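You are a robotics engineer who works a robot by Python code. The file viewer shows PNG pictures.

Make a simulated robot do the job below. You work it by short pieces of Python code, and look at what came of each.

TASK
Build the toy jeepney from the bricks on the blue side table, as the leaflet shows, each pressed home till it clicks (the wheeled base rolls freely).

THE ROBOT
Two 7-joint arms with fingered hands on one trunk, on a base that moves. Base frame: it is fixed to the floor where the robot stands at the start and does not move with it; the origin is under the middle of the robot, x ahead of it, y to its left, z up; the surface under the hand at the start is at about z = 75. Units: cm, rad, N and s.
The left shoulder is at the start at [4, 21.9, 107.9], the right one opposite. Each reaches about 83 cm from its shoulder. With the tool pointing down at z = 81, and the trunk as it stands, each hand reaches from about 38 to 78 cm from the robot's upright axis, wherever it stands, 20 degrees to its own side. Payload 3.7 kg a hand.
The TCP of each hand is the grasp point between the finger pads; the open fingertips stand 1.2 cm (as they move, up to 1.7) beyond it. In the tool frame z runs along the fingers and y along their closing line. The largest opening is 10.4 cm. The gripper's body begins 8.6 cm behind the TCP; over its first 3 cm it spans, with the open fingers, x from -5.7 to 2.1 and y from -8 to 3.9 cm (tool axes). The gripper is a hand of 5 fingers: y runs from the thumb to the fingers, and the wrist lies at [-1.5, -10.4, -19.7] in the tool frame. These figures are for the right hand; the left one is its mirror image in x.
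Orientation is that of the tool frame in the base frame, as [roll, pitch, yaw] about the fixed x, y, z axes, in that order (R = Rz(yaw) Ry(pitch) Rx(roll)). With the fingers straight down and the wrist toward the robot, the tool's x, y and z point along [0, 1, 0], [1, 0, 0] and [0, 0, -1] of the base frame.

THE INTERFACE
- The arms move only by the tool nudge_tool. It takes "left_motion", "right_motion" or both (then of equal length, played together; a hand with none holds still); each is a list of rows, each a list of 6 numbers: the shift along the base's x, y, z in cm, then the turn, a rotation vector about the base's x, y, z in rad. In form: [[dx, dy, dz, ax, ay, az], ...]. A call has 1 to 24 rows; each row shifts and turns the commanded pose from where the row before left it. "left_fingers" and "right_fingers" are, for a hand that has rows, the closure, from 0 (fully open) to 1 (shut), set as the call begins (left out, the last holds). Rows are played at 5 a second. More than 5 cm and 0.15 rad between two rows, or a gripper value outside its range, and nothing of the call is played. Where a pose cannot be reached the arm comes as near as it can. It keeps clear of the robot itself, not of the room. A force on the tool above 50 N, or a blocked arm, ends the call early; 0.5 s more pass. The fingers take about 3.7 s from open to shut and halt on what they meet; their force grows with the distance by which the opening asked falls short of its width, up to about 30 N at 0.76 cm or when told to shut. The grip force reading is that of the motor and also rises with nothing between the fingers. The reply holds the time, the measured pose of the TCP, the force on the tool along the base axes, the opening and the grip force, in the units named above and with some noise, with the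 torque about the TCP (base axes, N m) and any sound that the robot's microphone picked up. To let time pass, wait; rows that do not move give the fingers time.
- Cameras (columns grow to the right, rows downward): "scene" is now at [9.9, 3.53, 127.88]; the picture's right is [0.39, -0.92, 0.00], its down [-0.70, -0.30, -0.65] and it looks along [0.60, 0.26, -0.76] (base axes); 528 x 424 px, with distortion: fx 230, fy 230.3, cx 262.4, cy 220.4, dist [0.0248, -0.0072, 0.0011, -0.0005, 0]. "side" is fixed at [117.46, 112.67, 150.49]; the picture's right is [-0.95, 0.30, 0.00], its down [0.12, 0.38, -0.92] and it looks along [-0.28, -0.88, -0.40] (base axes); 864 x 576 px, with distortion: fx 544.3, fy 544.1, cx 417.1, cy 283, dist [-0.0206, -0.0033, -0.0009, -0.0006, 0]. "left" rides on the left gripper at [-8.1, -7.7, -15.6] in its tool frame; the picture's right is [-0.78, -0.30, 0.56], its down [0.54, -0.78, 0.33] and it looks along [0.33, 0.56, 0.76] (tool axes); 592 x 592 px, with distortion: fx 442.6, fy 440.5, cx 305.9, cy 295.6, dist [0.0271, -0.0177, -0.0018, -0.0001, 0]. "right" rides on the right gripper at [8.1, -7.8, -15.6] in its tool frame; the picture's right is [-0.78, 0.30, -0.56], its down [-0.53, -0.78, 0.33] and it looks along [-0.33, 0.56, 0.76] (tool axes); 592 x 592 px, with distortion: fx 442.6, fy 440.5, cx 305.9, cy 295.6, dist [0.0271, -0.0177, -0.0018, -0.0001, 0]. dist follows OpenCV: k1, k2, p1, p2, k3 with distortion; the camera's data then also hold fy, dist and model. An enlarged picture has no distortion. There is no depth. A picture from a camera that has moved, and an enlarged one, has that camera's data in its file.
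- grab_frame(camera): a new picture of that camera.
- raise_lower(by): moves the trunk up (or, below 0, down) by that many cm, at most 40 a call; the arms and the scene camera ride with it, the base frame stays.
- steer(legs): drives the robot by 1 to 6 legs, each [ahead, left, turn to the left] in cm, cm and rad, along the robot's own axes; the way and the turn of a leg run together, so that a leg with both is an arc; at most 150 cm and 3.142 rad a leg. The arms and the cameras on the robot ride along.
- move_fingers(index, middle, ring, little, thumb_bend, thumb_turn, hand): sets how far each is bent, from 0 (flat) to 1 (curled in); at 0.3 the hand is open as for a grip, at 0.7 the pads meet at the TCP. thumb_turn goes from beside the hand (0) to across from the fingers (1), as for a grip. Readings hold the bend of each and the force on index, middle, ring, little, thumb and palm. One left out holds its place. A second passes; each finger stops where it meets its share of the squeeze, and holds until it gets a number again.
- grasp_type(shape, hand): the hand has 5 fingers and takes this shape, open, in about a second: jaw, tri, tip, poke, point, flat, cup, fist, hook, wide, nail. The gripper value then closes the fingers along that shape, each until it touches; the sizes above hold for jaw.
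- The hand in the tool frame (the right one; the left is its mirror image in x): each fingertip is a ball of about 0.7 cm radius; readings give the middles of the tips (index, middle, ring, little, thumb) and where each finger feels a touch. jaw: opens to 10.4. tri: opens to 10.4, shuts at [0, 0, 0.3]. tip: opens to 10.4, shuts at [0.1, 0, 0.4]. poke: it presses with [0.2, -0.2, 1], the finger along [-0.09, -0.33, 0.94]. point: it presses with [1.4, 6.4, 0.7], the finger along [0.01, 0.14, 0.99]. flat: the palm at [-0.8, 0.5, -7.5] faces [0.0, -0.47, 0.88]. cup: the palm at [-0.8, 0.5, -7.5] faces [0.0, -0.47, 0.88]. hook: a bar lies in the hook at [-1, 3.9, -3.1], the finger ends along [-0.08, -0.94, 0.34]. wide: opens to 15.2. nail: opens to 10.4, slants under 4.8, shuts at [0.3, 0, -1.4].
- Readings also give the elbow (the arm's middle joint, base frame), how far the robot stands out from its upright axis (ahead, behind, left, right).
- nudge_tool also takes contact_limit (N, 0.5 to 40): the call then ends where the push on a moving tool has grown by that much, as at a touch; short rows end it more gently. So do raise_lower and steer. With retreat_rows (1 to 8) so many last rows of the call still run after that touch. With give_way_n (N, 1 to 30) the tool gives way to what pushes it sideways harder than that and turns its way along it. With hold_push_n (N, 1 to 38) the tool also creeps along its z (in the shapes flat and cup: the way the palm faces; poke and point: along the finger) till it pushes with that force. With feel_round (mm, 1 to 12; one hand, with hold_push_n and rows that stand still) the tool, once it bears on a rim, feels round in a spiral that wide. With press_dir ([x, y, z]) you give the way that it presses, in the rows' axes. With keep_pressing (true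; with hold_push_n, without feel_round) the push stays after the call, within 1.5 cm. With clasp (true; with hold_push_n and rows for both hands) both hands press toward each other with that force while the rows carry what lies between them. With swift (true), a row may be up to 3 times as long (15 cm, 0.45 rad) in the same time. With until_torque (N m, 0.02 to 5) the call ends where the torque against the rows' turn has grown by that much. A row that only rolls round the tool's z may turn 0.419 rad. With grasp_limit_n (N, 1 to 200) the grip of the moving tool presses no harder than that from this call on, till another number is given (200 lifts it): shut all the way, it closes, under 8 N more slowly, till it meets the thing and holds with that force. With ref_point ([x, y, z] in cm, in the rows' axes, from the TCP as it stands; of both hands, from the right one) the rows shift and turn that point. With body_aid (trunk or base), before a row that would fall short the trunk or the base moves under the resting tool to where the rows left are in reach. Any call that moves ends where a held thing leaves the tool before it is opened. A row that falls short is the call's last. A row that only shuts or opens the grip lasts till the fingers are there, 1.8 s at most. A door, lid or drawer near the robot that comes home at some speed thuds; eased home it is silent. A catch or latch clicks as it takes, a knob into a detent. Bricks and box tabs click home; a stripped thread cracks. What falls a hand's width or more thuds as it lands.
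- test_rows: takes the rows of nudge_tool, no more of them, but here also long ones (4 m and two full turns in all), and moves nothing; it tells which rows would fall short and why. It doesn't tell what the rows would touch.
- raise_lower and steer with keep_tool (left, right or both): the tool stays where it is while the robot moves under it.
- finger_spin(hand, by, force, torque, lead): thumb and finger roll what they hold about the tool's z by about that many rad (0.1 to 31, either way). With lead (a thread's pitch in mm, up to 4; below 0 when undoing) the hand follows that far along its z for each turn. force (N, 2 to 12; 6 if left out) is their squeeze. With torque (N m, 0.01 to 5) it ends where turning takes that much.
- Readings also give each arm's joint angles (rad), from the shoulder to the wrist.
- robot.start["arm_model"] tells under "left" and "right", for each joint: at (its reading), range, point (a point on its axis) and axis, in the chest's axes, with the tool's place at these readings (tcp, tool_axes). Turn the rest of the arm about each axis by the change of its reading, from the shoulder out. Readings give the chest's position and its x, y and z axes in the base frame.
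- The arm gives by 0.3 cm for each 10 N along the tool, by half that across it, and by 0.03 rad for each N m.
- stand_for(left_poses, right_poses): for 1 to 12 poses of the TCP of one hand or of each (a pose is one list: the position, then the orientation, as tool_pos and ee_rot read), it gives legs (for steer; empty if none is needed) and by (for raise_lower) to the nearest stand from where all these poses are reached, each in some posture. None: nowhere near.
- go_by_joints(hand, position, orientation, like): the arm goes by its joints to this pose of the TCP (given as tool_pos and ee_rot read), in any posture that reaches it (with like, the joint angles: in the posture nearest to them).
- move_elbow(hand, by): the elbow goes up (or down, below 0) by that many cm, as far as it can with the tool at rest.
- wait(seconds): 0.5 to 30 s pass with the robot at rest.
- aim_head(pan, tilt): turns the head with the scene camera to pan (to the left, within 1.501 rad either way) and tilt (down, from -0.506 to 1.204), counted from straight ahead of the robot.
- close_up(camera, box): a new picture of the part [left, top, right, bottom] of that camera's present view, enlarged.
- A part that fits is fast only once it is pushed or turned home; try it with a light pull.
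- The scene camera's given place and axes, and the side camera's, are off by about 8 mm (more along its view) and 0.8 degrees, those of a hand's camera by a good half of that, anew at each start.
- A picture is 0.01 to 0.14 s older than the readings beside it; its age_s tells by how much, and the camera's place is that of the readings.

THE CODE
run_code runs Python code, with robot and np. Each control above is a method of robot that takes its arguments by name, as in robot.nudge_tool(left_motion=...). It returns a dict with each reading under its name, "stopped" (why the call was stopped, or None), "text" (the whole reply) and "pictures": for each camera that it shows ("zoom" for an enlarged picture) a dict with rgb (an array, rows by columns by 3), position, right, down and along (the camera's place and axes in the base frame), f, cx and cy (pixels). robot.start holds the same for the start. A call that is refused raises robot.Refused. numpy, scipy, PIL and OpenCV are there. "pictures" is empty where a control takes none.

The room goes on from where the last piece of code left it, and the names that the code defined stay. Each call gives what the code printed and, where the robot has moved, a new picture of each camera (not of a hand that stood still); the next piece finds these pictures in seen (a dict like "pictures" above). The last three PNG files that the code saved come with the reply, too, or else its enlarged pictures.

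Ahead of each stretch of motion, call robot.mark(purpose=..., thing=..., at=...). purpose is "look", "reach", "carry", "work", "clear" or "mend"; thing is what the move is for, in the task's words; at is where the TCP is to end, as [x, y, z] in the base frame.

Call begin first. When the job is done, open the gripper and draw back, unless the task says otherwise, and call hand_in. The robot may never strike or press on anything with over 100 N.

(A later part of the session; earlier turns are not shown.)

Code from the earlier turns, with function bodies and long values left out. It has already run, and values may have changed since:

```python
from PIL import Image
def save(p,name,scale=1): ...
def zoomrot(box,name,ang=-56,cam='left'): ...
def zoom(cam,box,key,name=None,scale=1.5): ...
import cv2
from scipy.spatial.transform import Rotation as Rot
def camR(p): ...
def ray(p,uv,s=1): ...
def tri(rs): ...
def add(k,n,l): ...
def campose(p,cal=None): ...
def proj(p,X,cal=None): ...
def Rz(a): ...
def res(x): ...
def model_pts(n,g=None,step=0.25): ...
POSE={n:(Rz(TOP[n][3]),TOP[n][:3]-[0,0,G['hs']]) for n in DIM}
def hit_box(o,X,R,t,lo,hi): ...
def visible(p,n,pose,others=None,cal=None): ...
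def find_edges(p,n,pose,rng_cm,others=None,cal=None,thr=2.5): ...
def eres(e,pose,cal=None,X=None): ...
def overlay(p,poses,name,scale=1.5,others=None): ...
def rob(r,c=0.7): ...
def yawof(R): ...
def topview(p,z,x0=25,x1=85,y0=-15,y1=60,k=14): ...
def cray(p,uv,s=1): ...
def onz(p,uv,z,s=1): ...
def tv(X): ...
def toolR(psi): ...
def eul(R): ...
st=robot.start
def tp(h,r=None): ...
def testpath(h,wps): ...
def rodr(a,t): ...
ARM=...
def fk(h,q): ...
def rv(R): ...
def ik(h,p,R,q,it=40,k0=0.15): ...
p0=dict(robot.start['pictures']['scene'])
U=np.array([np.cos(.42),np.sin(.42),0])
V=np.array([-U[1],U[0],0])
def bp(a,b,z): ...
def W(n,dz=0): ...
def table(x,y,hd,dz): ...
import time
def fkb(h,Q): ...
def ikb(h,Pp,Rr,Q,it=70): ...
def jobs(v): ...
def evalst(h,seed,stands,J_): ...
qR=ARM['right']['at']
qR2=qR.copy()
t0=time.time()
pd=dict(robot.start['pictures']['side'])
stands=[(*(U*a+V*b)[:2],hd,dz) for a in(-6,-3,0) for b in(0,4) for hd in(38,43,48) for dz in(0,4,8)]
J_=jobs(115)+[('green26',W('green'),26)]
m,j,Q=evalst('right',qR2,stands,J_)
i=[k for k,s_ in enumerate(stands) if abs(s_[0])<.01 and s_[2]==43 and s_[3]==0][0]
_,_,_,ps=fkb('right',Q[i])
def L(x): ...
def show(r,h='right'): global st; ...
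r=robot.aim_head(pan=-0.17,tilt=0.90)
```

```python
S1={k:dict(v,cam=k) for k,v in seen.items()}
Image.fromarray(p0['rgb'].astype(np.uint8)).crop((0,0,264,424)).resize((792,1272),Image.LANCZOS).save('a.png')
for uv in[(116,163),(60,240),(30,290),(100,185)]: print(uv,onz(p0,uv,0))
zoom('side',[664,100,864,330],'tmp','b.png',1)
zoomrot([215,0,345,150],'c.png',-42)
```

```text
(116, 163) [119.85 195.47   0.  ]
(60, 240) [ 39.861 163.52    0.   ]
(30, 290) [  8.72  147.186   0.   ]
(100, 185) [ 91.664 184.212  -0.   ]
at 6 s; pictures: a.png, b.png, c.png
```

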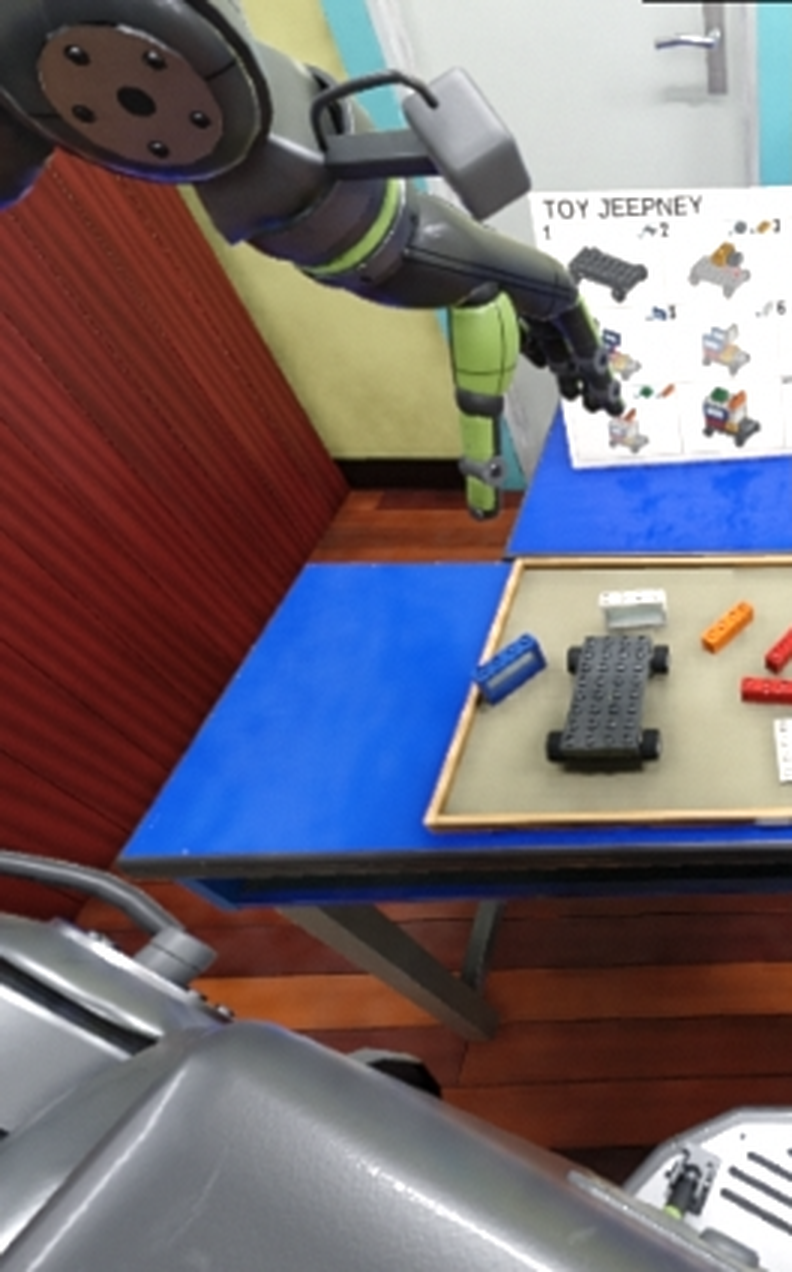

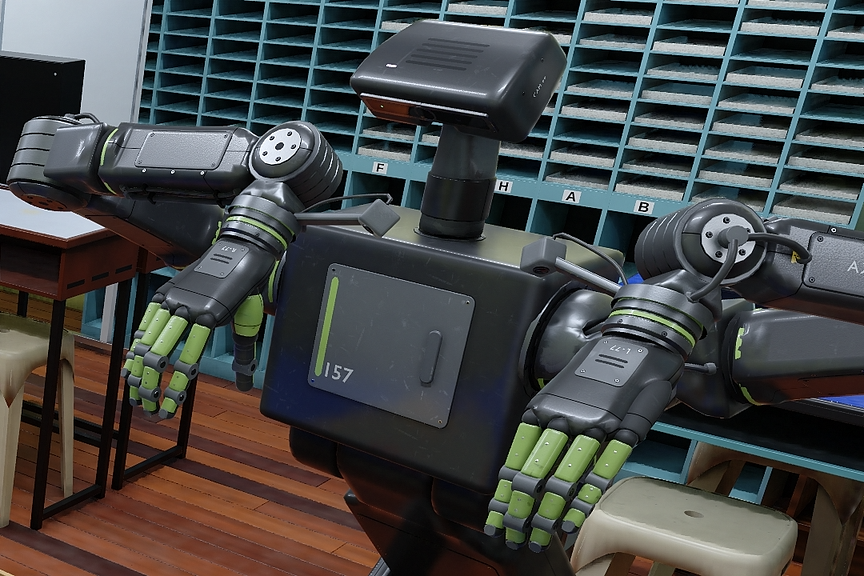

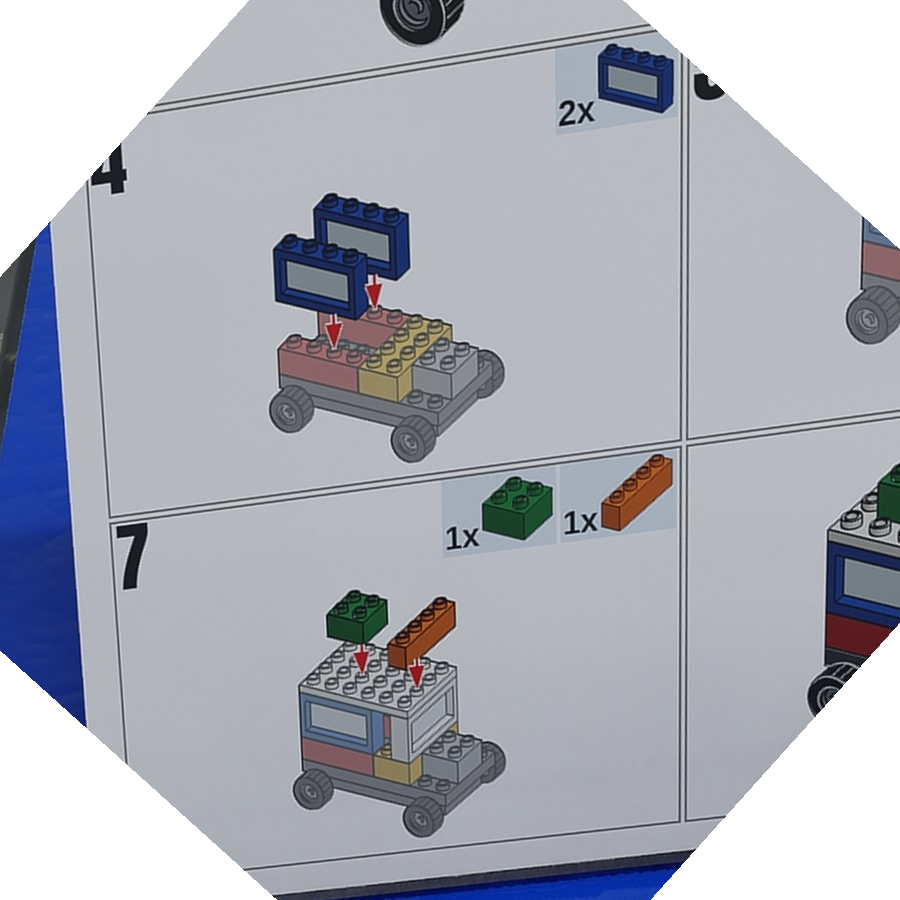

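```python
# still pictures for the camera calibration first
CALP=[]
def box_of(p,X,pad=8,minw=0):
    uv=proj(p,X);H,Wd=p['rgb'].shape[:2];lo=uv.min(0)-pad;hi=uv.max(0)+pad;c=(lo+hi)/2
    w=max(hi[0]-lo[0],(hi[1]-lo[1])*Wd/H,minw,Wd/6);w=min(w,Wd);hh=w*H/Wd
    c=np.clip(c,[w/2,hh/2],[Wd-w/2,H-hh/2]);return [int(round(v)) for v in(c[0]-w/2,c[1]-hh/2,c[0]+w/2,c[1]+hh/2)]
def cu(cam,box):
    p=robot.close_up(camera=cam,box=box)['pictures']['zoom'];p['cam']=cam;return p
CALP+=[cu('right',[0,160,240,400]),cu('right',[80,240,320,480]),cu('left',[390,130,592,390])]
robot.mark(purpose='look',thing='what stands in the way of the left arm',at=L(tp('right')[0]))
r=robot.aim_head(pan=1.45,tilt=0.3); show(r)
save(robot.grab_frame(camera='scene')['pictures']['scene'],'a.png',2)
```

```text
t 8.6 stop None pos [ 40.2   13.9  106.15] psi 16.51 z [ 0.    -0.002 -1.   ] F [0.6, 0.4, -0.1] M [-0.02, -0.01, 0.02] gap 10.36 grip 0.0 [0.0, 0.0, 0.0, 0.1, 0.1, 0.0]
    stops so far : 1
at 9 s; pictures: scene, side, a.png
```

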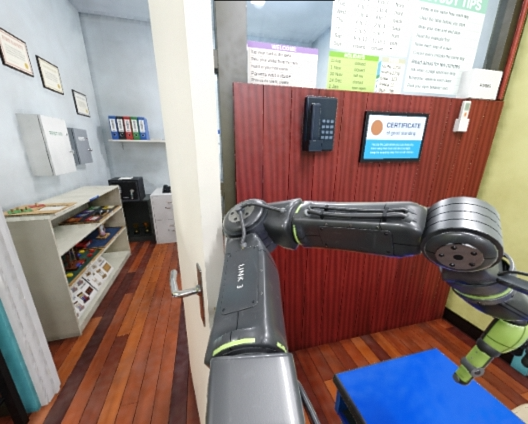

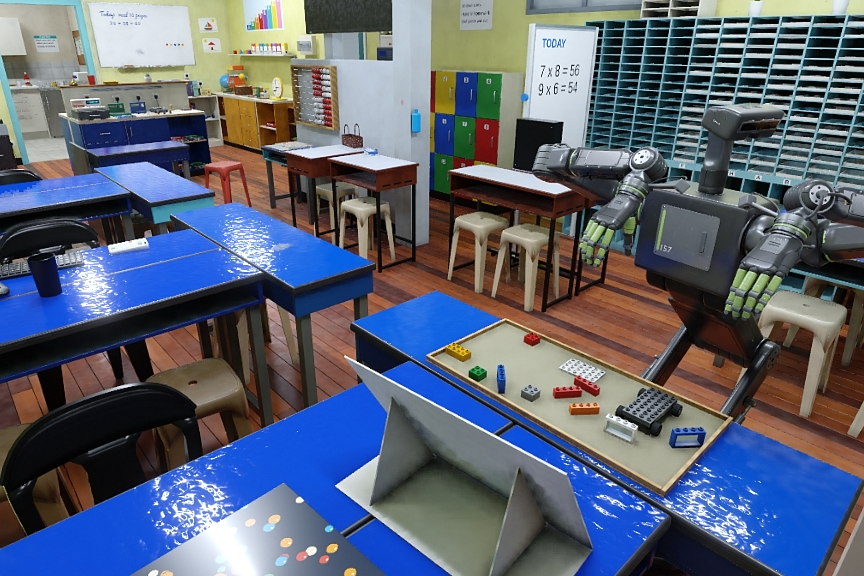

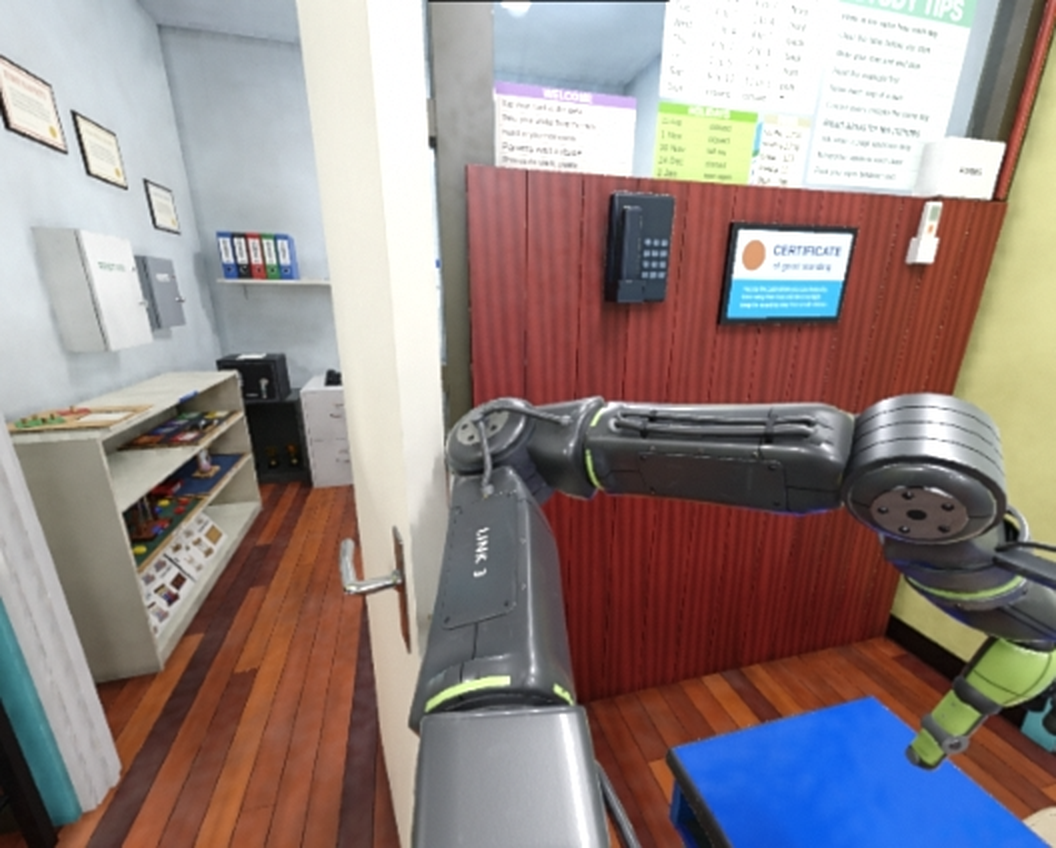

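```python
pw=dict(seen['scene'],cam='scene');print(pw['position'])
zoom('scene',[140,150,300,350],'tmp','a.png',2)
def uray(p,uv,s=1):
    K=np.array([[p['f'],0,p['cx']],[0,p['fy'],p['cy']],[0,0,1]]);x=cv2.undistortPoints((np.array([[uv]],float)+.5)/s-.5,K,p['dist'])[0,0];o,R=campose(p);d=R@np.r_[x,1];return o,d/np.linalg.norm(d)
for nm,uv,zs in[('handle',(398,578),(95,100,105)),('wall foot',(590,700),(0,)),('wall foot',(885,637),(0,)),('frame foot',(120,775),(0,))]:
    o,d=uray(pw,uv,2);print(nm,[o+d*(z-o[2])/d[2] for z in zs])
for nm,uv in[('hinge',(437,200)),('edge r',(402,420)),('edge l',(346,420))]:
    o,d=uray(pw,uv,2);print(nm,[(o+d*(y-o[1])/d[1])[:2] for y in(45,50,55,60,135)])
print(robot.grab_frame(camera='scene').keys())
q0=np.array(st['left_joint angles']);pc,Rc_,_,ps=fk('left',q0);print(pc,ps[3])
for d,ya in[((15,-8,0),0),((20,-8,0),0),((20,-15,0),0),((20,-20,0),-40),((15,-20,0),-40),((20,-20,-8),-40),((15,-25,0),-60),((22,-12,-5),-30)]:
    q=q0.copy();path=[]
    for f in np.linspace(0,1,11)[1:]:
        q,e,m,ps=ik('left',pc+np.array(d)*f,Rz(np.radians(ya*f))@Rc_,q,6,.03);path.append(ps[3])
    print(d,ya,q,round(e,2),'first',path[0],'elbow',ps[3],'world at 38',Rz(np.radians(38))@ps[3],'tcp',Rz(np.radians(38))@(pc+d),'tcp now',Rz(.288)@(pc+d))
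for uv in[(177,64),(297,61),(296,149),(190,155)]: pass
print('leaflet top left',tri([uray(p0,(177.5,64)),uray(pd,(568,474))]),'top right',tri([uray(p0,(297,61)),uray(pd,(345,356))]))
```

```text
[  0.25  11.01 133.28]
handle [array([-26.87 ,  64.441,  95.   ]), array([-23.374,  57.553, 100.   ]), array([-19.878,  50.664, 105.   ])]
wall foot [array([  2.297, 139.48 ,   0.   ])]
wall foot [array([120.723, 192.588,   0.   ])]
frame foot [array([-130.854,   91.318,    0.   ])]
hinge [array([-11.737,  45.   ]), array([-13.489,  50.   ]), array([-15.24,  55.  ]), array([-16.991,  60.   ]), array([-43.259, 135.   ])]
edge r [array([-15.513,  45.   ]), array([-17.828,  50.   ]), array([-20.143,  55.   ]), array([-22.458,  60.   ]), array([-57.186, 135.   ])]
edge l [array([-20.336,  45.   ]), array([-23.372,  50.   ]), array([-26.407,  55.   ]), array([-29.443,  60.   ]), array([-74.977, 135.   ])]
dict_keys(['stopped', 'text', 'taken', 'pictures'])
[38.127 30.542 -2.898] [ 6.231 51.305 11.519]
(15, -8, 0) 0 [-0.591  2.441  0.744  1.745  1.761 -0.945  0.874] 0.0 first [ 7.224 50.374 13.477] elbow [19.091 41.127 20.182] world at 38 [-10.276  44.162  20.182] tcp [27.986 50.471 -2.898] tcp now [44.536 36.703 -2.898]
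(20, -8, 0) 0 [-0.718  2.525  0.786  1.523  1.821 -0.93   0.754] 0.0 first [ 7.499 50.173 13.831] elbow [22.519 38.884 19.317] world at 38 [-6.195 44.505 19.317] tcp [31.926 53.55  -2.898] tcp now [49.33  38.123 -2.898]
(20, -15, 0) 0 [-0.803  2.566  0.939  1.518  1.732 -1.01   0.926] 3.13 first [ 7.733 49.831 14.456] elbow [24.483 37.634 18.365] world at 38 [-3.876 44.729 18.365] tcp [36.236 48.034 -2.898] tcp now [51.318 31.412 -2.898]
(20, -20, 0) -40 [-0.948  2.566  1.09   1.351  2.118 -0.919  0.001] 2.99 first [ 7.822 49.971 14.155] elbow [26.822 37.504 15.461] world at 38 [-1.954 46.067 15.461] tcp [39.314 44.094 -2.898] tcp now [52.739 26.618 -2.898]
(15, -20, 0) -40 [-0.819  2.543  1.012  1.594  2.092 -0.855  0.132] 0.0 first [ 7.543 50.172 13.821] elbow [24.458 38.176 17.908] world at 38 [-4.23  45.141 17.908] tcp [35.374 41.015 -2.898] tcp now [47.945 25.198 -2.898]
(20, -20, -8) -40 [-1.044  2.566  1.018  1.463  2.007 -0.742  0.07 ] 1.58 first [ 7.901 50.121 13.827] elbow [28.209 37.567 13.079] world at 38 [-0.9   46.971 13.079] tcp [ 39.314  44.094 -10.898] tcp now [ 52.739  26.618 -10.898]
(15, -25, 0) -60 [-0.977  2.566  1.188  1.434  2.248 -0.955 -0.274] 3.3 first [ 7.684 50.108 13.914] elbow [27.196 37.435 14.961] world at 38 [-1.617 46.243 14.961] tcp [38.453 37.075 -2.898] tcp now [49.365 20.403 -2.898]
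(22, -12, -5) -30 [-0.959  2.508  0.939  1.388  2.056 -0.805  0.058] 0.0 first [ 7.726 50.275 13.554] elbow [26.268 39.207 14.399] world at 38 [-3.439 47.068 14.399] tcp [35.965 51.629 -7.898] tcp now [52.384 34.856 -7.898]
leaflet top left (array([ 83.858,  67.239, 101.241]), [0.31, 0.31]) top right (array([105.143,  30.874, 101.125]), [0.16, 0.16])
at 9 s; pictures: a.png
```

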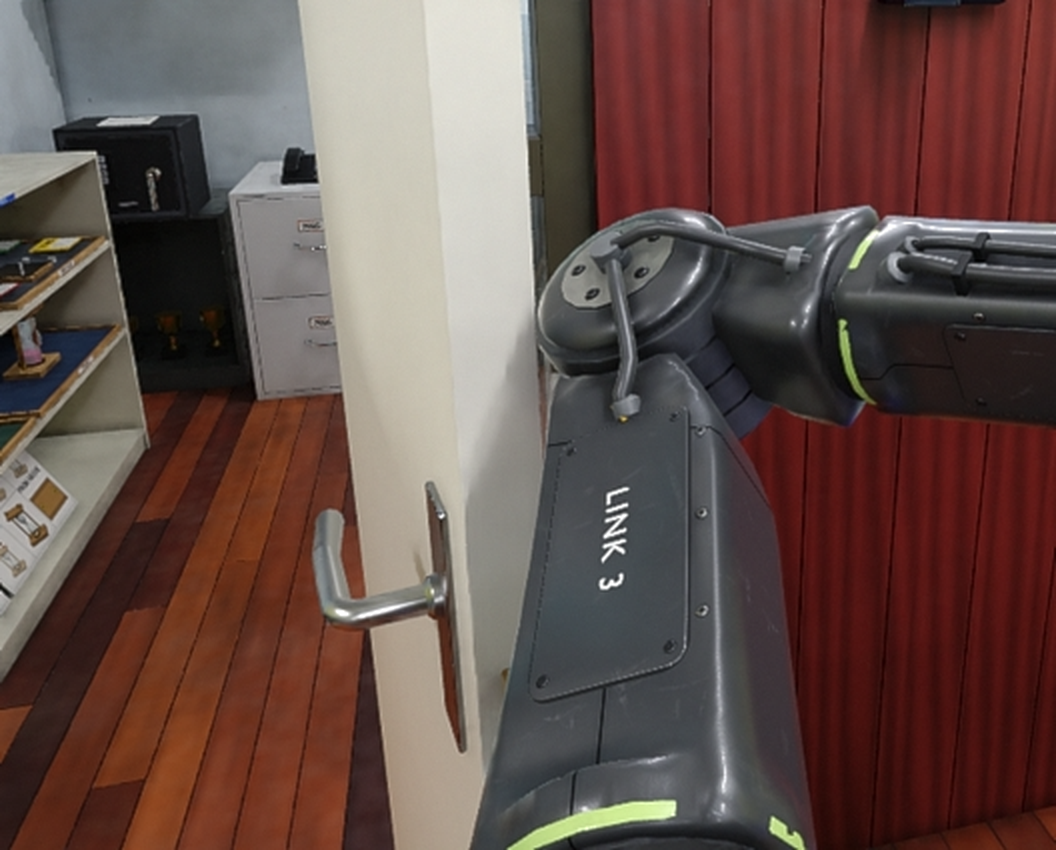

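```python
stands=[(*(U*a+V*b)[:2],hd,0) for a in(0,3) for b in(-3,0,3) for hd in(26,30,34)]
J_=[j for j in jobs(115) if j[0]!='green']+[('green26',W('green'),26)];m,j,Q=evalst('right',qR2,stands,J_)
print([x[0] for x in J_])
for i in range(len(stands)): print('  ',np.round(stands[i],1),' '.join(f'{a:.2f}j{b}' for a,b in zip(m[i],j[i])))
for d,ya in[((15,0,0),0),((20,0,0),0),((20,5,0),20),((18,6,0),35),((16,8,0),50),((20,8,3),45),((22,5,3),25)):
    q=q0.copy();path=[]
    for f in np.linspace(0,1,11)[1:]:
        q,e,m,ps=ik('left',pc+np.array(d)*f,Rz(np.radians(ya*f))@Rc_,q,6,.03);path.append(ps[3])
    print(d,ya,q,round(e,2),'elbow at 33',Rz(np.radians(33))@ps[3],'tcp',Rz(np.radians(33))@(pc+d),'wrist',Rz(np.radians(33))@ps[5])
    print(robot.test_rows(left_motion=[L(np.r_[Rz(.288)@np.array(d),0,0,np.radians(ya)])])['text'].split('\n')[0])
```

```text
Traceback (most recent call last):
  File "code19", line 6
    for d,ya in[((15,0,0),0),((20,0,0),0),((20,5,0),20),((18,6,0),35),((16,8,0),50),((20,8,3),45),((22,5,3),25)):
                                                                                                               ^
SyntaxError: closing parenthesis ')' does not match opening parenthesis '['
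at 9 s; pictures: none, as the robot has not moved
```

```python
stands=[(*(U*a+V*b)[:2],hd,0) for a in(0,3) for b in(-3,0,3) for hd in(26,30,34)]
J_=[j for j in jobs(115) if j[0]!='green']+[('green26',W('green'),26)];m,j,Q=evalst('right',qR2,stands,J_)
print([x[0] for x in J_])
for i in range(len(stands)): print('  ',np.round(stands[i],1),' '.join(f'{a:.2f}j{b}' for a,b in zip(m[i],j[i])))
for d,ya in[((15,0,0),0),((20,0,0),0),((20,5,0),20),((18,6,0),35),((16,8,0),50),((20,8,3),45),((22,5,3),25)]:
    q=q0.copy();path=[]
    for f in np.linspace(0,1,11)[1:]:
        q,e,m,ps=ik('left',pc+np.array(d)*f,Rz(np.radians(ya*f))@Rc_,q,6,.03);path.append(ps[3])
    print(d,ya,q,round(e,2),'elbow at 33',Rz(np.radians(33))@ps[3],'tcp',Rz(np.radians(33))@(pc+d),'wrist',Rz(np.radians(33))@ps[5])
    print(robot.test_rows(left_motion=[L(np.r_[Rz(.288)@np.array(d),0,0,np.radians(ya)])])['text'].split('\n')[0])
```

```text
['yellow', 'bU', 'bU2', 'bV1', 'bV2', 'bV3', 'grey', 'redB', 'redA', 'blueL', 'blueR', 'ws', 'roof', 'orange', 'green26']
   [ 1.2 -2.7 26.   0. ] 1.10j3 0.21j2 0.21j2 0.21j2 0.35j2 0.51j2 -0.02j4 0.80j2 0.57j6 -0.04j2 0.54j6 0.10j2 0.52j4 0.58j2 0.98j2
   [ 1.2 -2.7 30.   0. ] 1.05j4 0.30j2 0.30j2 0.36j2 0.45j2 0.61j2 0.41j4 0.91j2 0.56j6 0.12j2 0.52j6 0.23j2 0.46j4 0.69j2 1.04j6
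   [ 1.2 -2.7 34.   0. ] 0.98j4 0.38j2 0.38j2 0.49j2 0.55j2 0.71j2 0.64j4 1.00j4 0.54j6 0.24j2 0.50j6 0.35j2 0.40j4 0.80j2 1.03j6
   [ 0.  0. 26.  0.] 1.11j3 0.31j2 0.31j2 0.34j2 0.45j2 0.60j2 -0.02j4 0.88j2 0.58j6 0.13j2 0.55j6 0.23j2 0.47j4 0.67j2 1.03j2
   [ 0.  0. 30.  0.] 1.08j4 0.39j2 0.39j2 0.47j2 0.55j2 0.70j2 0.46j4 0.99j2 0.56j6 0.24j2 0.53j6 0.35j2 0.41j4 0.78j2 1.07j6
   [ 0.  0. 34.  0.] 1.01j4 0.48j2 0.48j2 0.59j2 0.65j2 0.80j2 0.67j4 0.96j4 0.54j6 0.35j2 0.52j6 0.46j2 0.35j4 0.89j2 1.07j6
   [-1.2  2.7 26.   0. ] 1.12j3 0.40j2 0.40j2 0.44j2 0.54j2 0.69j2 -0.01j4 0.96j2 0.60j6 0.25j2 0.57j6 0.34j2 0.42j4 0.75j2 1.09j2
   [-1.2  2.7 30.   0. ] 1.12j3 0.49j2 0.49j2 0.56j2 0.64j2 0.79j2 0.48j4 1.01j4 0.58j6 0.35j2 0.55j6 0.45j2 0.36j4 0.86j2 1.10j6
   [-1.2  2.7 34.   0. ] 1.06j4 0.57j2 0.57j2 0.68j2 0.74j2 0.88j4 0.68j4 0.93j4 0.55j6 0.46j2 0.53j6 0.56j2 0.31j4 0.97j2 1.10j6
   [ 4.  -1.5 26.   0. ] 0.97j4 0.22j2 0.22j2 0.32j2 0.39j2 0.54j2 0.62j2 0.86j2 0.53j6 0.06j2 0.50j6 0.18j2 0.42j4 0.64j2 1.01j6
   [ 4.  -1.5 30.   0. ] 0.90j4 0.30j2 0.30j2 0.44j2 0.48j2 0.64j2 0.77j2 0.93j4 0.51j6 0.17j2 0.48j6 0.29j2 0.37j4 0.75j2 1.00j6
   [ 4.  -1.5 34.   0. ] 0.84j4 0.38j2 0.38j2 0.55j2 0.58j2 0.73j2 0.81j6 0.86j4 0.49j6 0.28j2 0.47j6 0.39j2 0.31j4 0.85j2 0.97j4
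   [ 2.7  1.2 26.   0. ] 1.00j4 0.32j2 0.31j2 0.42j2 0.48j2 0.64j2 0.67j4 0.94j2 0.54j6 0.18j2 0.51j6 0.29j2 0.37j4 0.73j2 1.04j6
   [ 2.7  1.2 30.   0. ] 0.94j4 0.39j2 0.40j2 0.54j2 0.58j2 0.73j2 0.75j6 0.89j4 0.52j6 0.29j2 0.50j6 0.40j2 0.31j4 0.83j2 1.04j6
   [ 2.7  1.2 34.   0. ] 0.88j4 0.47j2 0.48j2 0.65j2 0.67j2 0.82j2 0.79j6 0.82j4 0.50j6 0.39j2 0.48j6 0.50j2 0.26j4 0.94j2 0.97j4
   [ 1.5  4.  26.   0. ] 1.05j4 0.41j2 0.41j2 0.52j2 0.58j2 0.72j2 0.68j4 0.94j4 0.55j6 0.29j2 0.53j6 0.39j2 0.32j4 0.81j2 1.07j6
   [ 1.5  4.  30.   0. ] 0.98j4 0.49j2 0.49j2 0.63j2 0.67j2 0.82j2 0.73j6 0.87j4 0.53j6 0.39j2 0.51j6 0.50j2 0.27j4 0.92j2 1.06j4
   [ 1.5  4.  34.   0. ] 0.92j4 0.54j6 0.56j6 0.74j2 0.77j2 0.76j4 0.76j6 0.80j4 0.49j4 0.49j2 0.49j6 0.59j2 0.21j4 0.96j4 0.98j4
(15, 0, 0) 0 [-0.546  2.278  0.671  1.691  1.785 -0.957  0.646] 0.0 elbow at 33 [-10.76   46.696  17.745] tcp [27.922 54.549 -2.898] wrist [18.374 50.119 16.847]
every row is in reach
(20, 0, 0) 0 [-0.694  2.382  0.732  1.467  1.862 -0.931  0.538] 0.0 elbow at 33 [-6.141 46.788 17.575] tcp [32.115 57.273 -2.898] wrist [22.566 52.842 16.846]
every row is in reach
(20, 5, 0) 20 [-0.657  2.398  0.645  1.445  1.737 -1.018  0.872] 0.0 elbow at 33 [-6.339 46.312 18.3  ] tcp [29.392 61.466 -2.898] wrist [21.936 54.036 16.847]
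every row is in reach
(18, 6, 0) 35 [-0.605  2.424  0.597  1.516  1.661 -1.136  1.185] 0.0 elbow at 33 [-6.578 45.484 19.453] tcp [27.17  61.215 -2.898] wrist [21.893 52.109 16.847]
every row is in reach
(16, 8, 0) 50 [-0.575  2.44   0.555  1.54   1.64  -1.266  1.423] 0.0 elbow at 33 [-6.727 44.971 20.116] tcp [24.403 61.803 -2.898] wrist [21.665 51.641 16.847]
every row is in reach
(20, 8, 3) 45 [-0.655  2.515  0.61   1.302  1.728 -1.241  1.199] 0.0 elbow at 33 [-3.624 44.598 20.045] tcp [27.758 63.982  0.102] wrist [24.143 54.097 19.847]
every row is in reach
(22, 5, 3) 25 [-0.693  2.49   0.679  1.28   1.796 -1.096  0.867] 0.0 elbow at 33 [-3.571 45.308 19.135] tcp [31.069 62.555  0.102] wrist [24.29  54.504 19.847]
every row is in reach
at 9 s; pictures: scene, side
```

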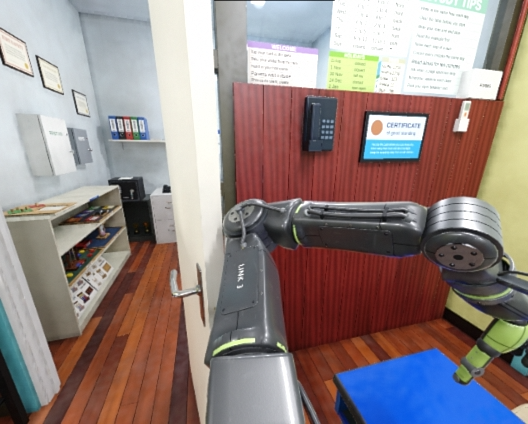

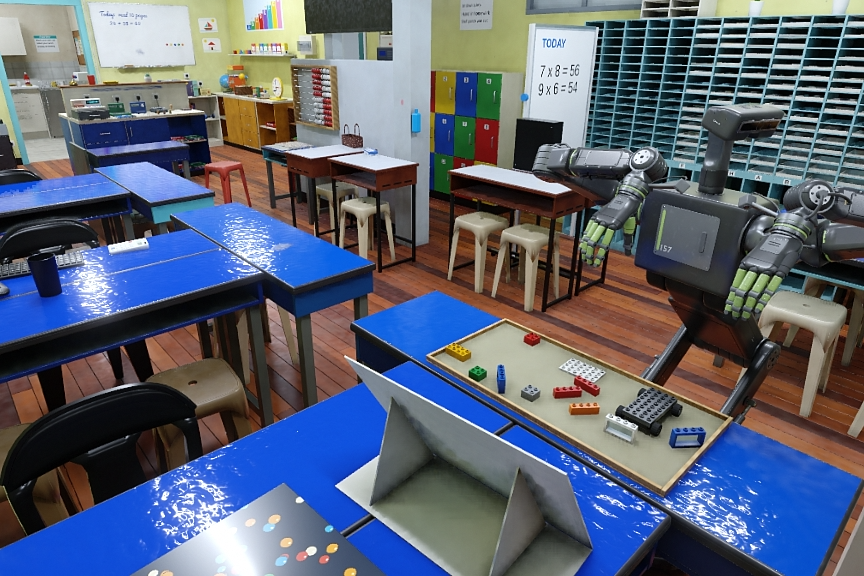

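```python
def smooth_rows(p0_,R0_,wps,R1,vmax=4.0,wmax=0.12,rot=(0,1),blend=3.0,nmin=3):
    """rows along a polyline with rounded corners, eased at both ends; the turn runs in the given share of the way"""
    pts=[np.array(p0_,float)]+[np.array(w,float) for w in wps];path=[pts[0]]
    for i in range(1,len(pts)-1):
        a,b,c=pts[i-1:i+2];la,lc=np.linalg.norm(a-b),np.linalg.norm(c-b)
        A=b+(a-b)*min(blend/la,.45);C=b+(c-b)*min(blend/lc,.45)
        path+=[(1-t)**2*A+2*t*(1-t)*b+t*t*C for t in np.linspace(0,1,12)]
    path=np.array(path+[pts[-1]]);sl=np.r_[0,np.cumsum(np.linalg.norm(np.diff(path,axis=0),axis=1))]+np.arange(len(path))*1e-9
    w=rv(R1@R0_.T)
    for n in range(nmin,80):
        vv=np.minimum(1,np.minimum(np.arange(n)+.6,n-np.arange(n)-.6)/min(3.,n/2));f=np.r_[0,np.cumsum(vv)]/vv.sum()
        X=np.array([np.interp(f*sl[-1],sl,path[:,k_]) for k_ in range(3)]).T
        g=np.clip((f-rot[0])/(rot[1]-rot[0]),0,1);rows=np.c_[np.diff(X,axis=0),np.diff(g)[:,None]*w]
        v_,w_=np.linalg.norm(rows[:,:3],axis=1).max(),np.linalg.norm(rows[:,3:],axis=1).max()
        if v_<=vmax and w_<=wmax or n>=24 and v_<4.95 and w_<.148: break
    return [[round(float(v),5) for v in x] for x in rows]
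def go(wps,R1=None,h='right',fingers=None,test=True,opts={},tail=0,**kw):
    p,R=tp(h);rows=smooth_rows(p,R,wps,R if R1 is None else R1,**kw)+[[0]*6]*tail
    assert len(rows)<=24,len(rows)
    if test:
        t=robot.test_rows(**{h+'_motion':rows})['text'].split('\n')[0]
        if 'every row' not in t: raise RuntimeError(t)
    a={h+'_motion':rows,**opts}
    if fingers is not None: a[h+'_fingers']=float(fingers)
    r=robot.nudge_tool(**a);show(r,h);return r
pl,Rl=tp('left');tgt=pl+Rz(.288)@np.array([21,4,1.])
robot.mark(purpose='clear',thing='left elbow, away from the open door',at=L(tgt))
r=go([tgt],h='left',vmax=3);print(r['left_elbow'],r['left_joint angles'],r['chest position'])
```

```text
t 11.8 stop None pos [ 46.94  50.18 105.8 ] psi 16.68 z [-0.001 -0.005 -1.   ] F [-0.1, 0.3, -0.1] M [0.02, 0.02, 0.0] gap 10.37 grip 0.1 [0.0, 0.0, 0.1, 0.0, 0.0, 0.0]
    stops so far : 1
[7.05, 47.58, 125.22] [-0.698, 2.36, 0.717, 1.351, 1.939, -0.951, 0.38] [0.23, 0.23, 107.87]
at 12 s; pictures: scene, left, side
```

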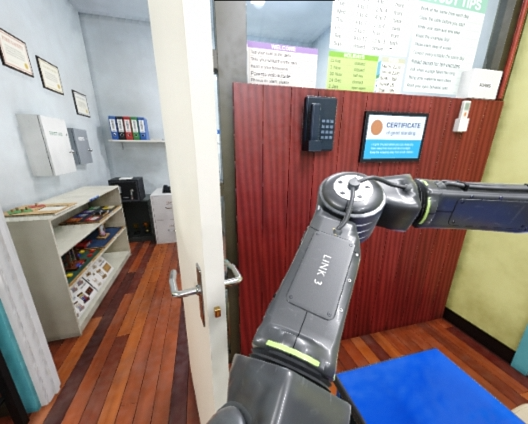

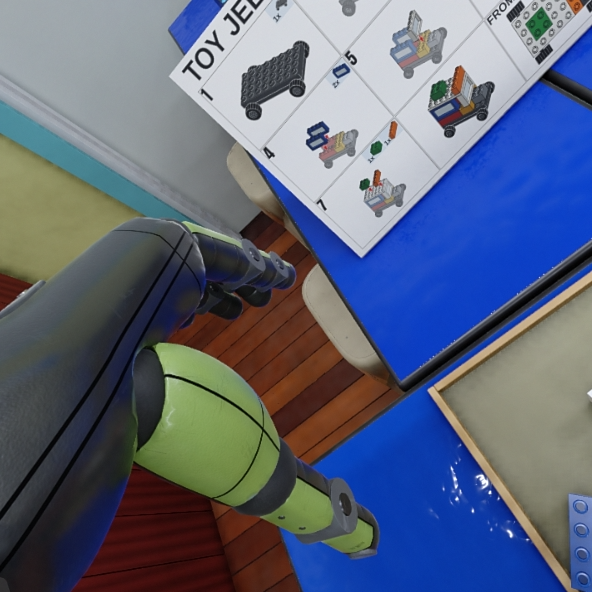

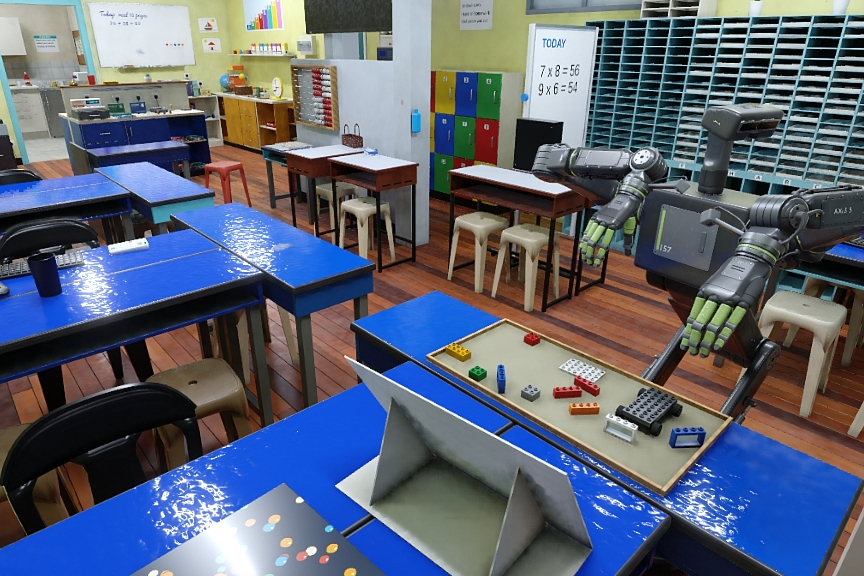

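```python
robot.mark(purpose='reach',thing='yellow brick',at=L(Rz(.288)@tp('right')[0]+[2.7,1.2,0]))
r=robot.steer(legs=[[3.0,0,0.288]]); show(r)
if not r['stopped']:
    r=robot.aim_head(pan=-0.06,tilt=0.92); show(r)
print(r['robot x, y, heading'],r['chest position'],r['chest axes'],r['left_elbow'])
```

```text
t 13.3 stop None pos [ 37.34  25.92 106.26] psi 33.01 z [ 0.001 -0.001 -1.   ] F [0.3, -0.4, -0.5] M [0.03, -0.02, 0.0] gap 10.36 grip 0.1 [0.0, 0.0, 0.0, 0.1, 0.0, 0.1]
    stops so far : 1
t 15.3 stop None pos [ 37.39  26.01 106.16] psi 33.01 z [-0.001 -0.002 -1.   ] F [1.1, -0.7, -0.1] M [0.01, 0.01, 0.0] gap 10.36 grip 0.1 [0.0, 0.0, 0.0, 0.0, 0.1, 0.0]
    stops so far : 1
[2.63, 1.44, 0.575] [2.81, 1.52, 107.8] [[0.8386, 0.5448, -0.0019], [-0.5448, 0.8386, -0.0014], [0.0008, 0.0022, 1.0]] [-4.05, 48.74, 124.84]
at 15 s; pictures: scene, right, left, side
```

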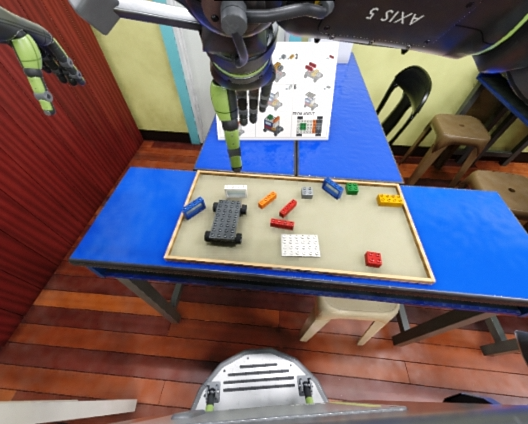

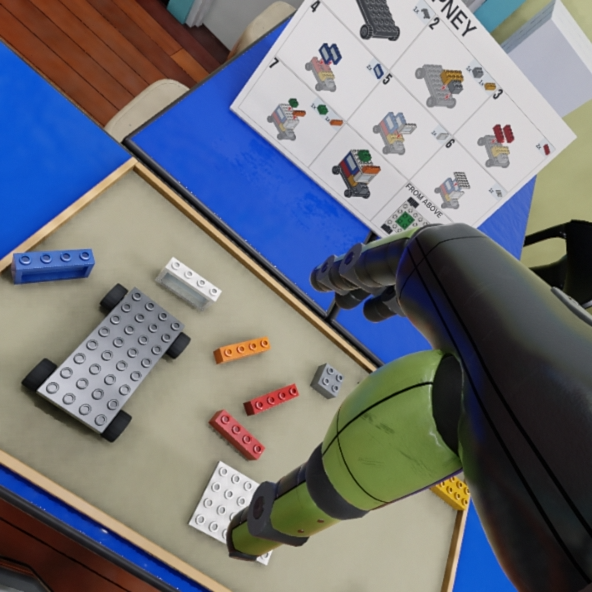

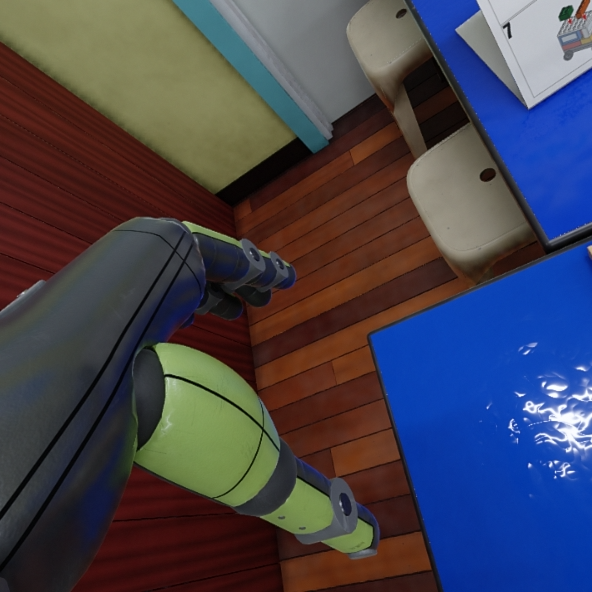

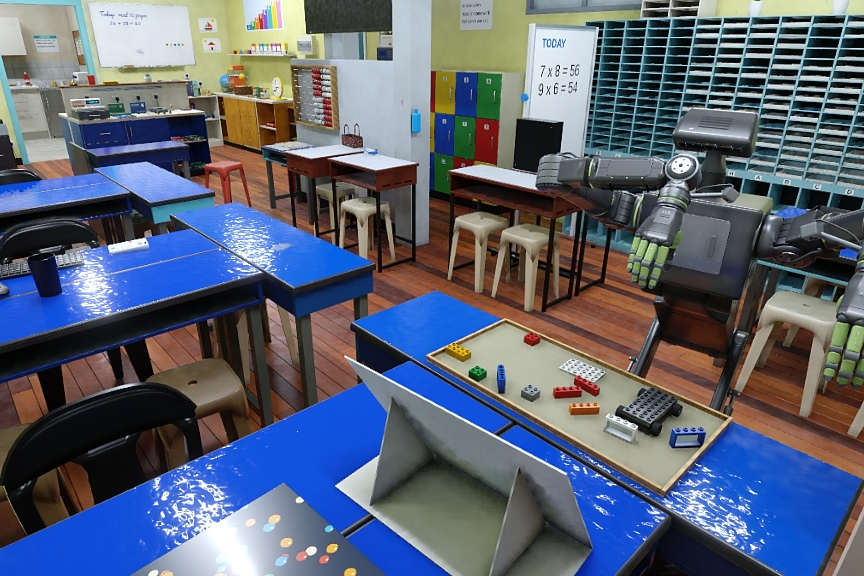

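```python
new=[cu('right',[0,230,230,460]),cu('right',[140,250,360,470])];CALP+=new
overlay(new[0],POSE,'a.png');overlay(CALP[0],POSE,'b.png')
zoomrot([320,0,420,70],'c.png',35,cam='right')
CH=np.array(st['chest position']);CR=np.array(st['chest axes']).T
def ikw(p,psi,seed=qR2,h='right'):
    Q,n,m,ps=ikb(h,(CR.T@(np.array(p)-CH))[None],(CR.T@toolR(psi))[None],np.array(seed)[None],120);return Q[0],n[0],m[0],ps[0]@CR.T+CH
qn=np.array(st['right_joint angles'])
for z in(88,):
    qt,n,m,ps=ikw([70.2,-3.2,z],25);print(qt,n,m.min(),ps[3])
    for f in np.linspace(0,1,11):
        p,R,_,ps=fk('right',qn+f*(qt-qn));print(round(f,1),CR@p+CH,CR@ps[3]+CH,CR@ps[5]+CH)
```

```text
[ 1.387  1.234 -1.34   1.684  1.137 -1.102  0.662] 3.792568904698884e-12 0.8294005867072889 [ 44.302 -32.799 106.031]
0.0 [ 37.381  25.902 106.18 ] [ 45.27   -5.356 121.346] [ 29.462  18.953 125.926]
0.1 [ 32.326  27.387 105.102] [ 46.907  -7.791 119.295] [ 34.007  17.888 125.296]
0.2 [ 28.917  29.121 108.438] [ 48.154 -10.373 117.207] [ 38.439  16.427 124.22 ]
0.3 [ 29.815  30.941 114.547] [ 48.998 -13.08  115.143] [ 42.673  14.561 122.747]
0.4 [ 36.063  32.01  120.499] [ 49.435 -15.884 113.164] [ 46.63   12.285 120.942]
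0.5 [ 46.567  31.22  123.376] [ 49.469 -18.756 111.33 ] [ 50.238   9.605 118.877]
0.6 [ 58.548  27.78  121.488] [ 49.112 -21.659 109.695] [ 53.439   6.536 116.636]
0.7 [ 68.699  21.647 114.964] [ 48.386 -24.556 108.308] [ 56.182   3.104 114.308]
0.8 [ 74.442  13.591 105.534] [ 47.319 -27.406 107.213] [ 58.431  -0.656 111.987]
0.9 [74.738  4.883 95.74 ] [ 45.944 -30.168 106.445] [ 60.163  -4.7   109.765]
1.0 [70.204 -3.2   87.998] [ 44.302 -32.799 106.031] [ 61.37   -8.974 107.735]
at 15 s; pictures: a.png, b.png, c.png
```

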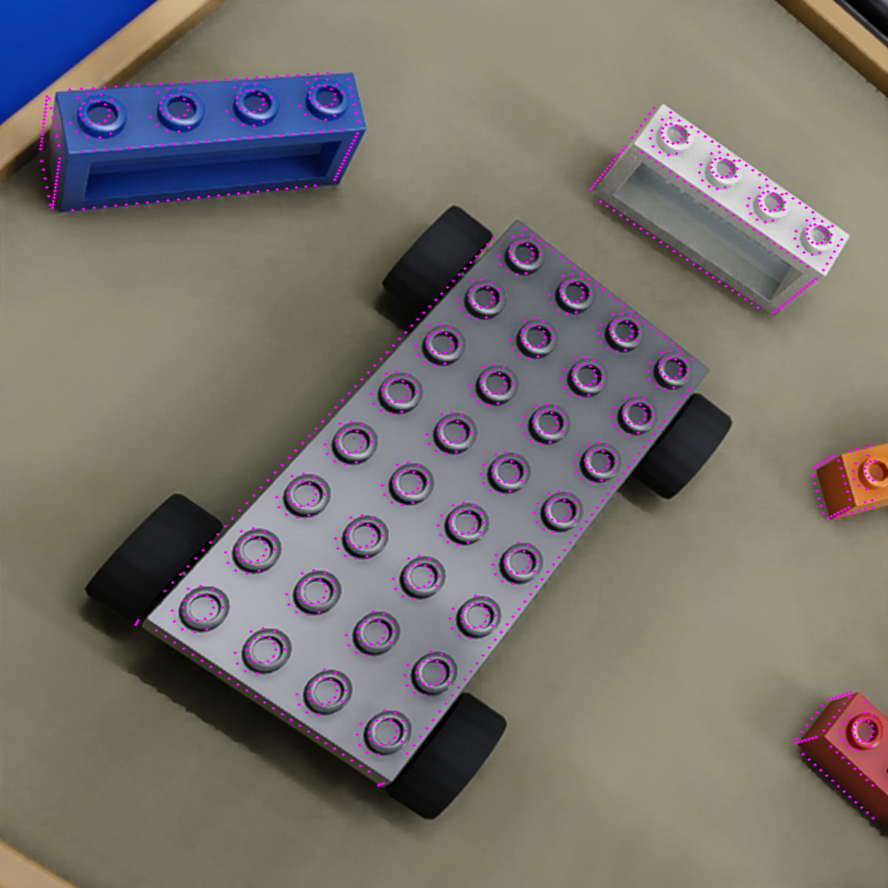

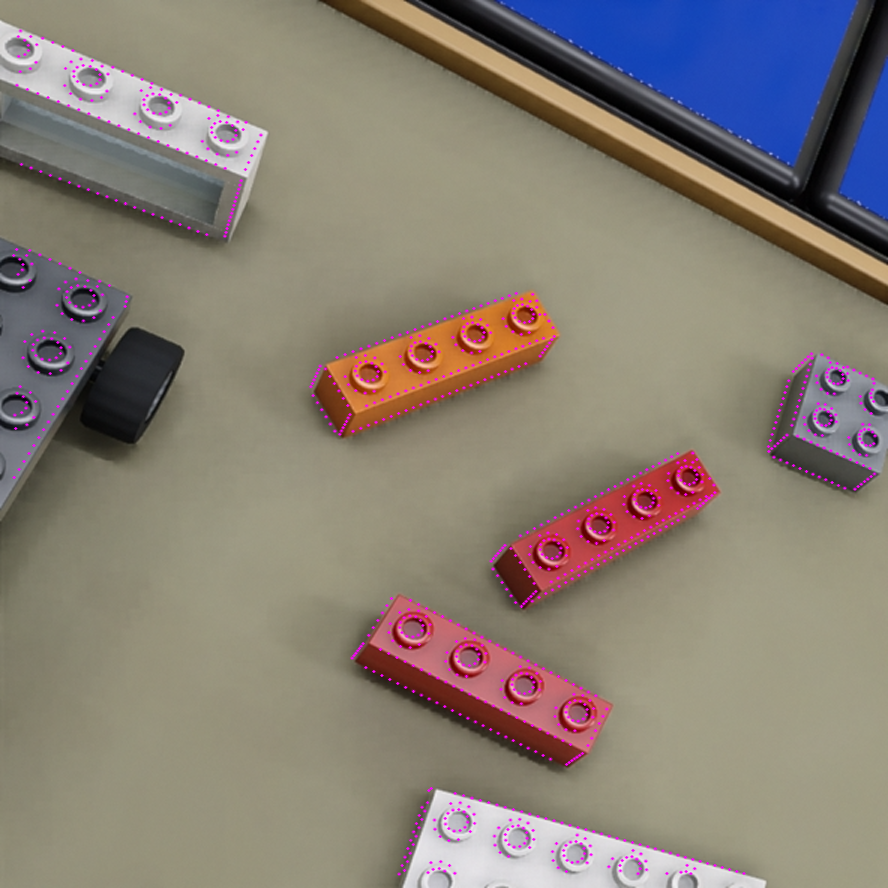

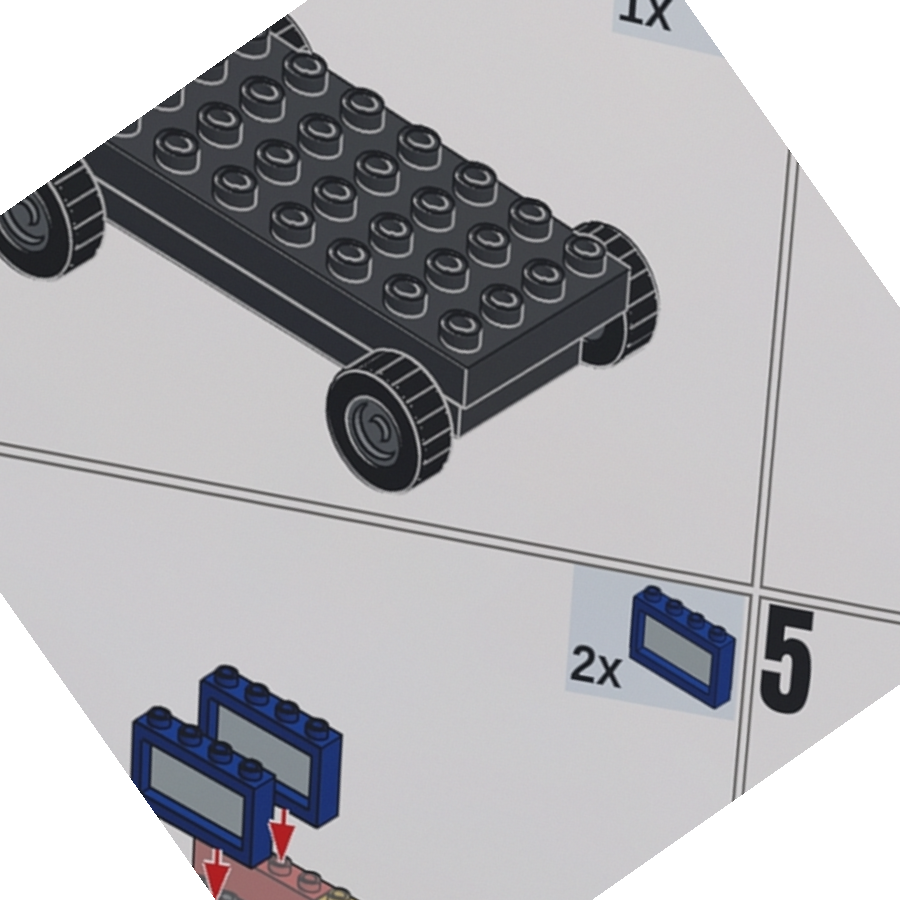

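```python
robot.mark(purpose='reach',thing='yellow 2x4 brick',at=[70.2,-3.2,77.5])
r=robot.grasp_type(shape='tri',hand='right');show(r);print(r['right_fingertips'],r['right_bend'])
try:
    r=robot.go_by_joints(hand='right',position=[70.0,-3.2,88],orientation=eul(toolR(25)),like=L(qt));show(r);print(r['right_joint angles'],r['right_elbow'])
except robot.Refused as e: print('refused',e)
```

```text
t 16.2 stop None pos [ 37.39  26.   106.16] psi 33.01 z [-0.001 -0.002 -1.   ] F [-0.1, 0.0, -0.1] M [0.0, 0.01, 0.03] gap 10.2 grip 0.1 [0.0, 0.1, 0.1, 0.1, 0.1, 0.0]
    stops so far : 1
[[0.9, 5.77, 0.26], [-0.91, 5.9, 0.38], [-2.44, -0.67, -4.95], [-3.7, -0.84, -5.54], [0.0, -5.88, 0.2]] [0.31, 0.3, 0.92, 0.92, 0.3, 0.97]
t 21.4 stop None pos [69.99 -3.12 88.03] psi 24.99 z [-0.003  0.001 -1.   ] F [0.0, -0.2, 0.7] M [0.01, -0.01, -0.01] gap 10.2 grip 0.1 [0.1, 0.0, 0.0, 0.0, 0.1, 0.0]
    stops so far : 1
[1.335, 1.234, -1.272, 1.695, 1.124, -1.122, 0.66] [43.89, -32.99, 105.46]
at 21 s; pictures: scene, right, side
```

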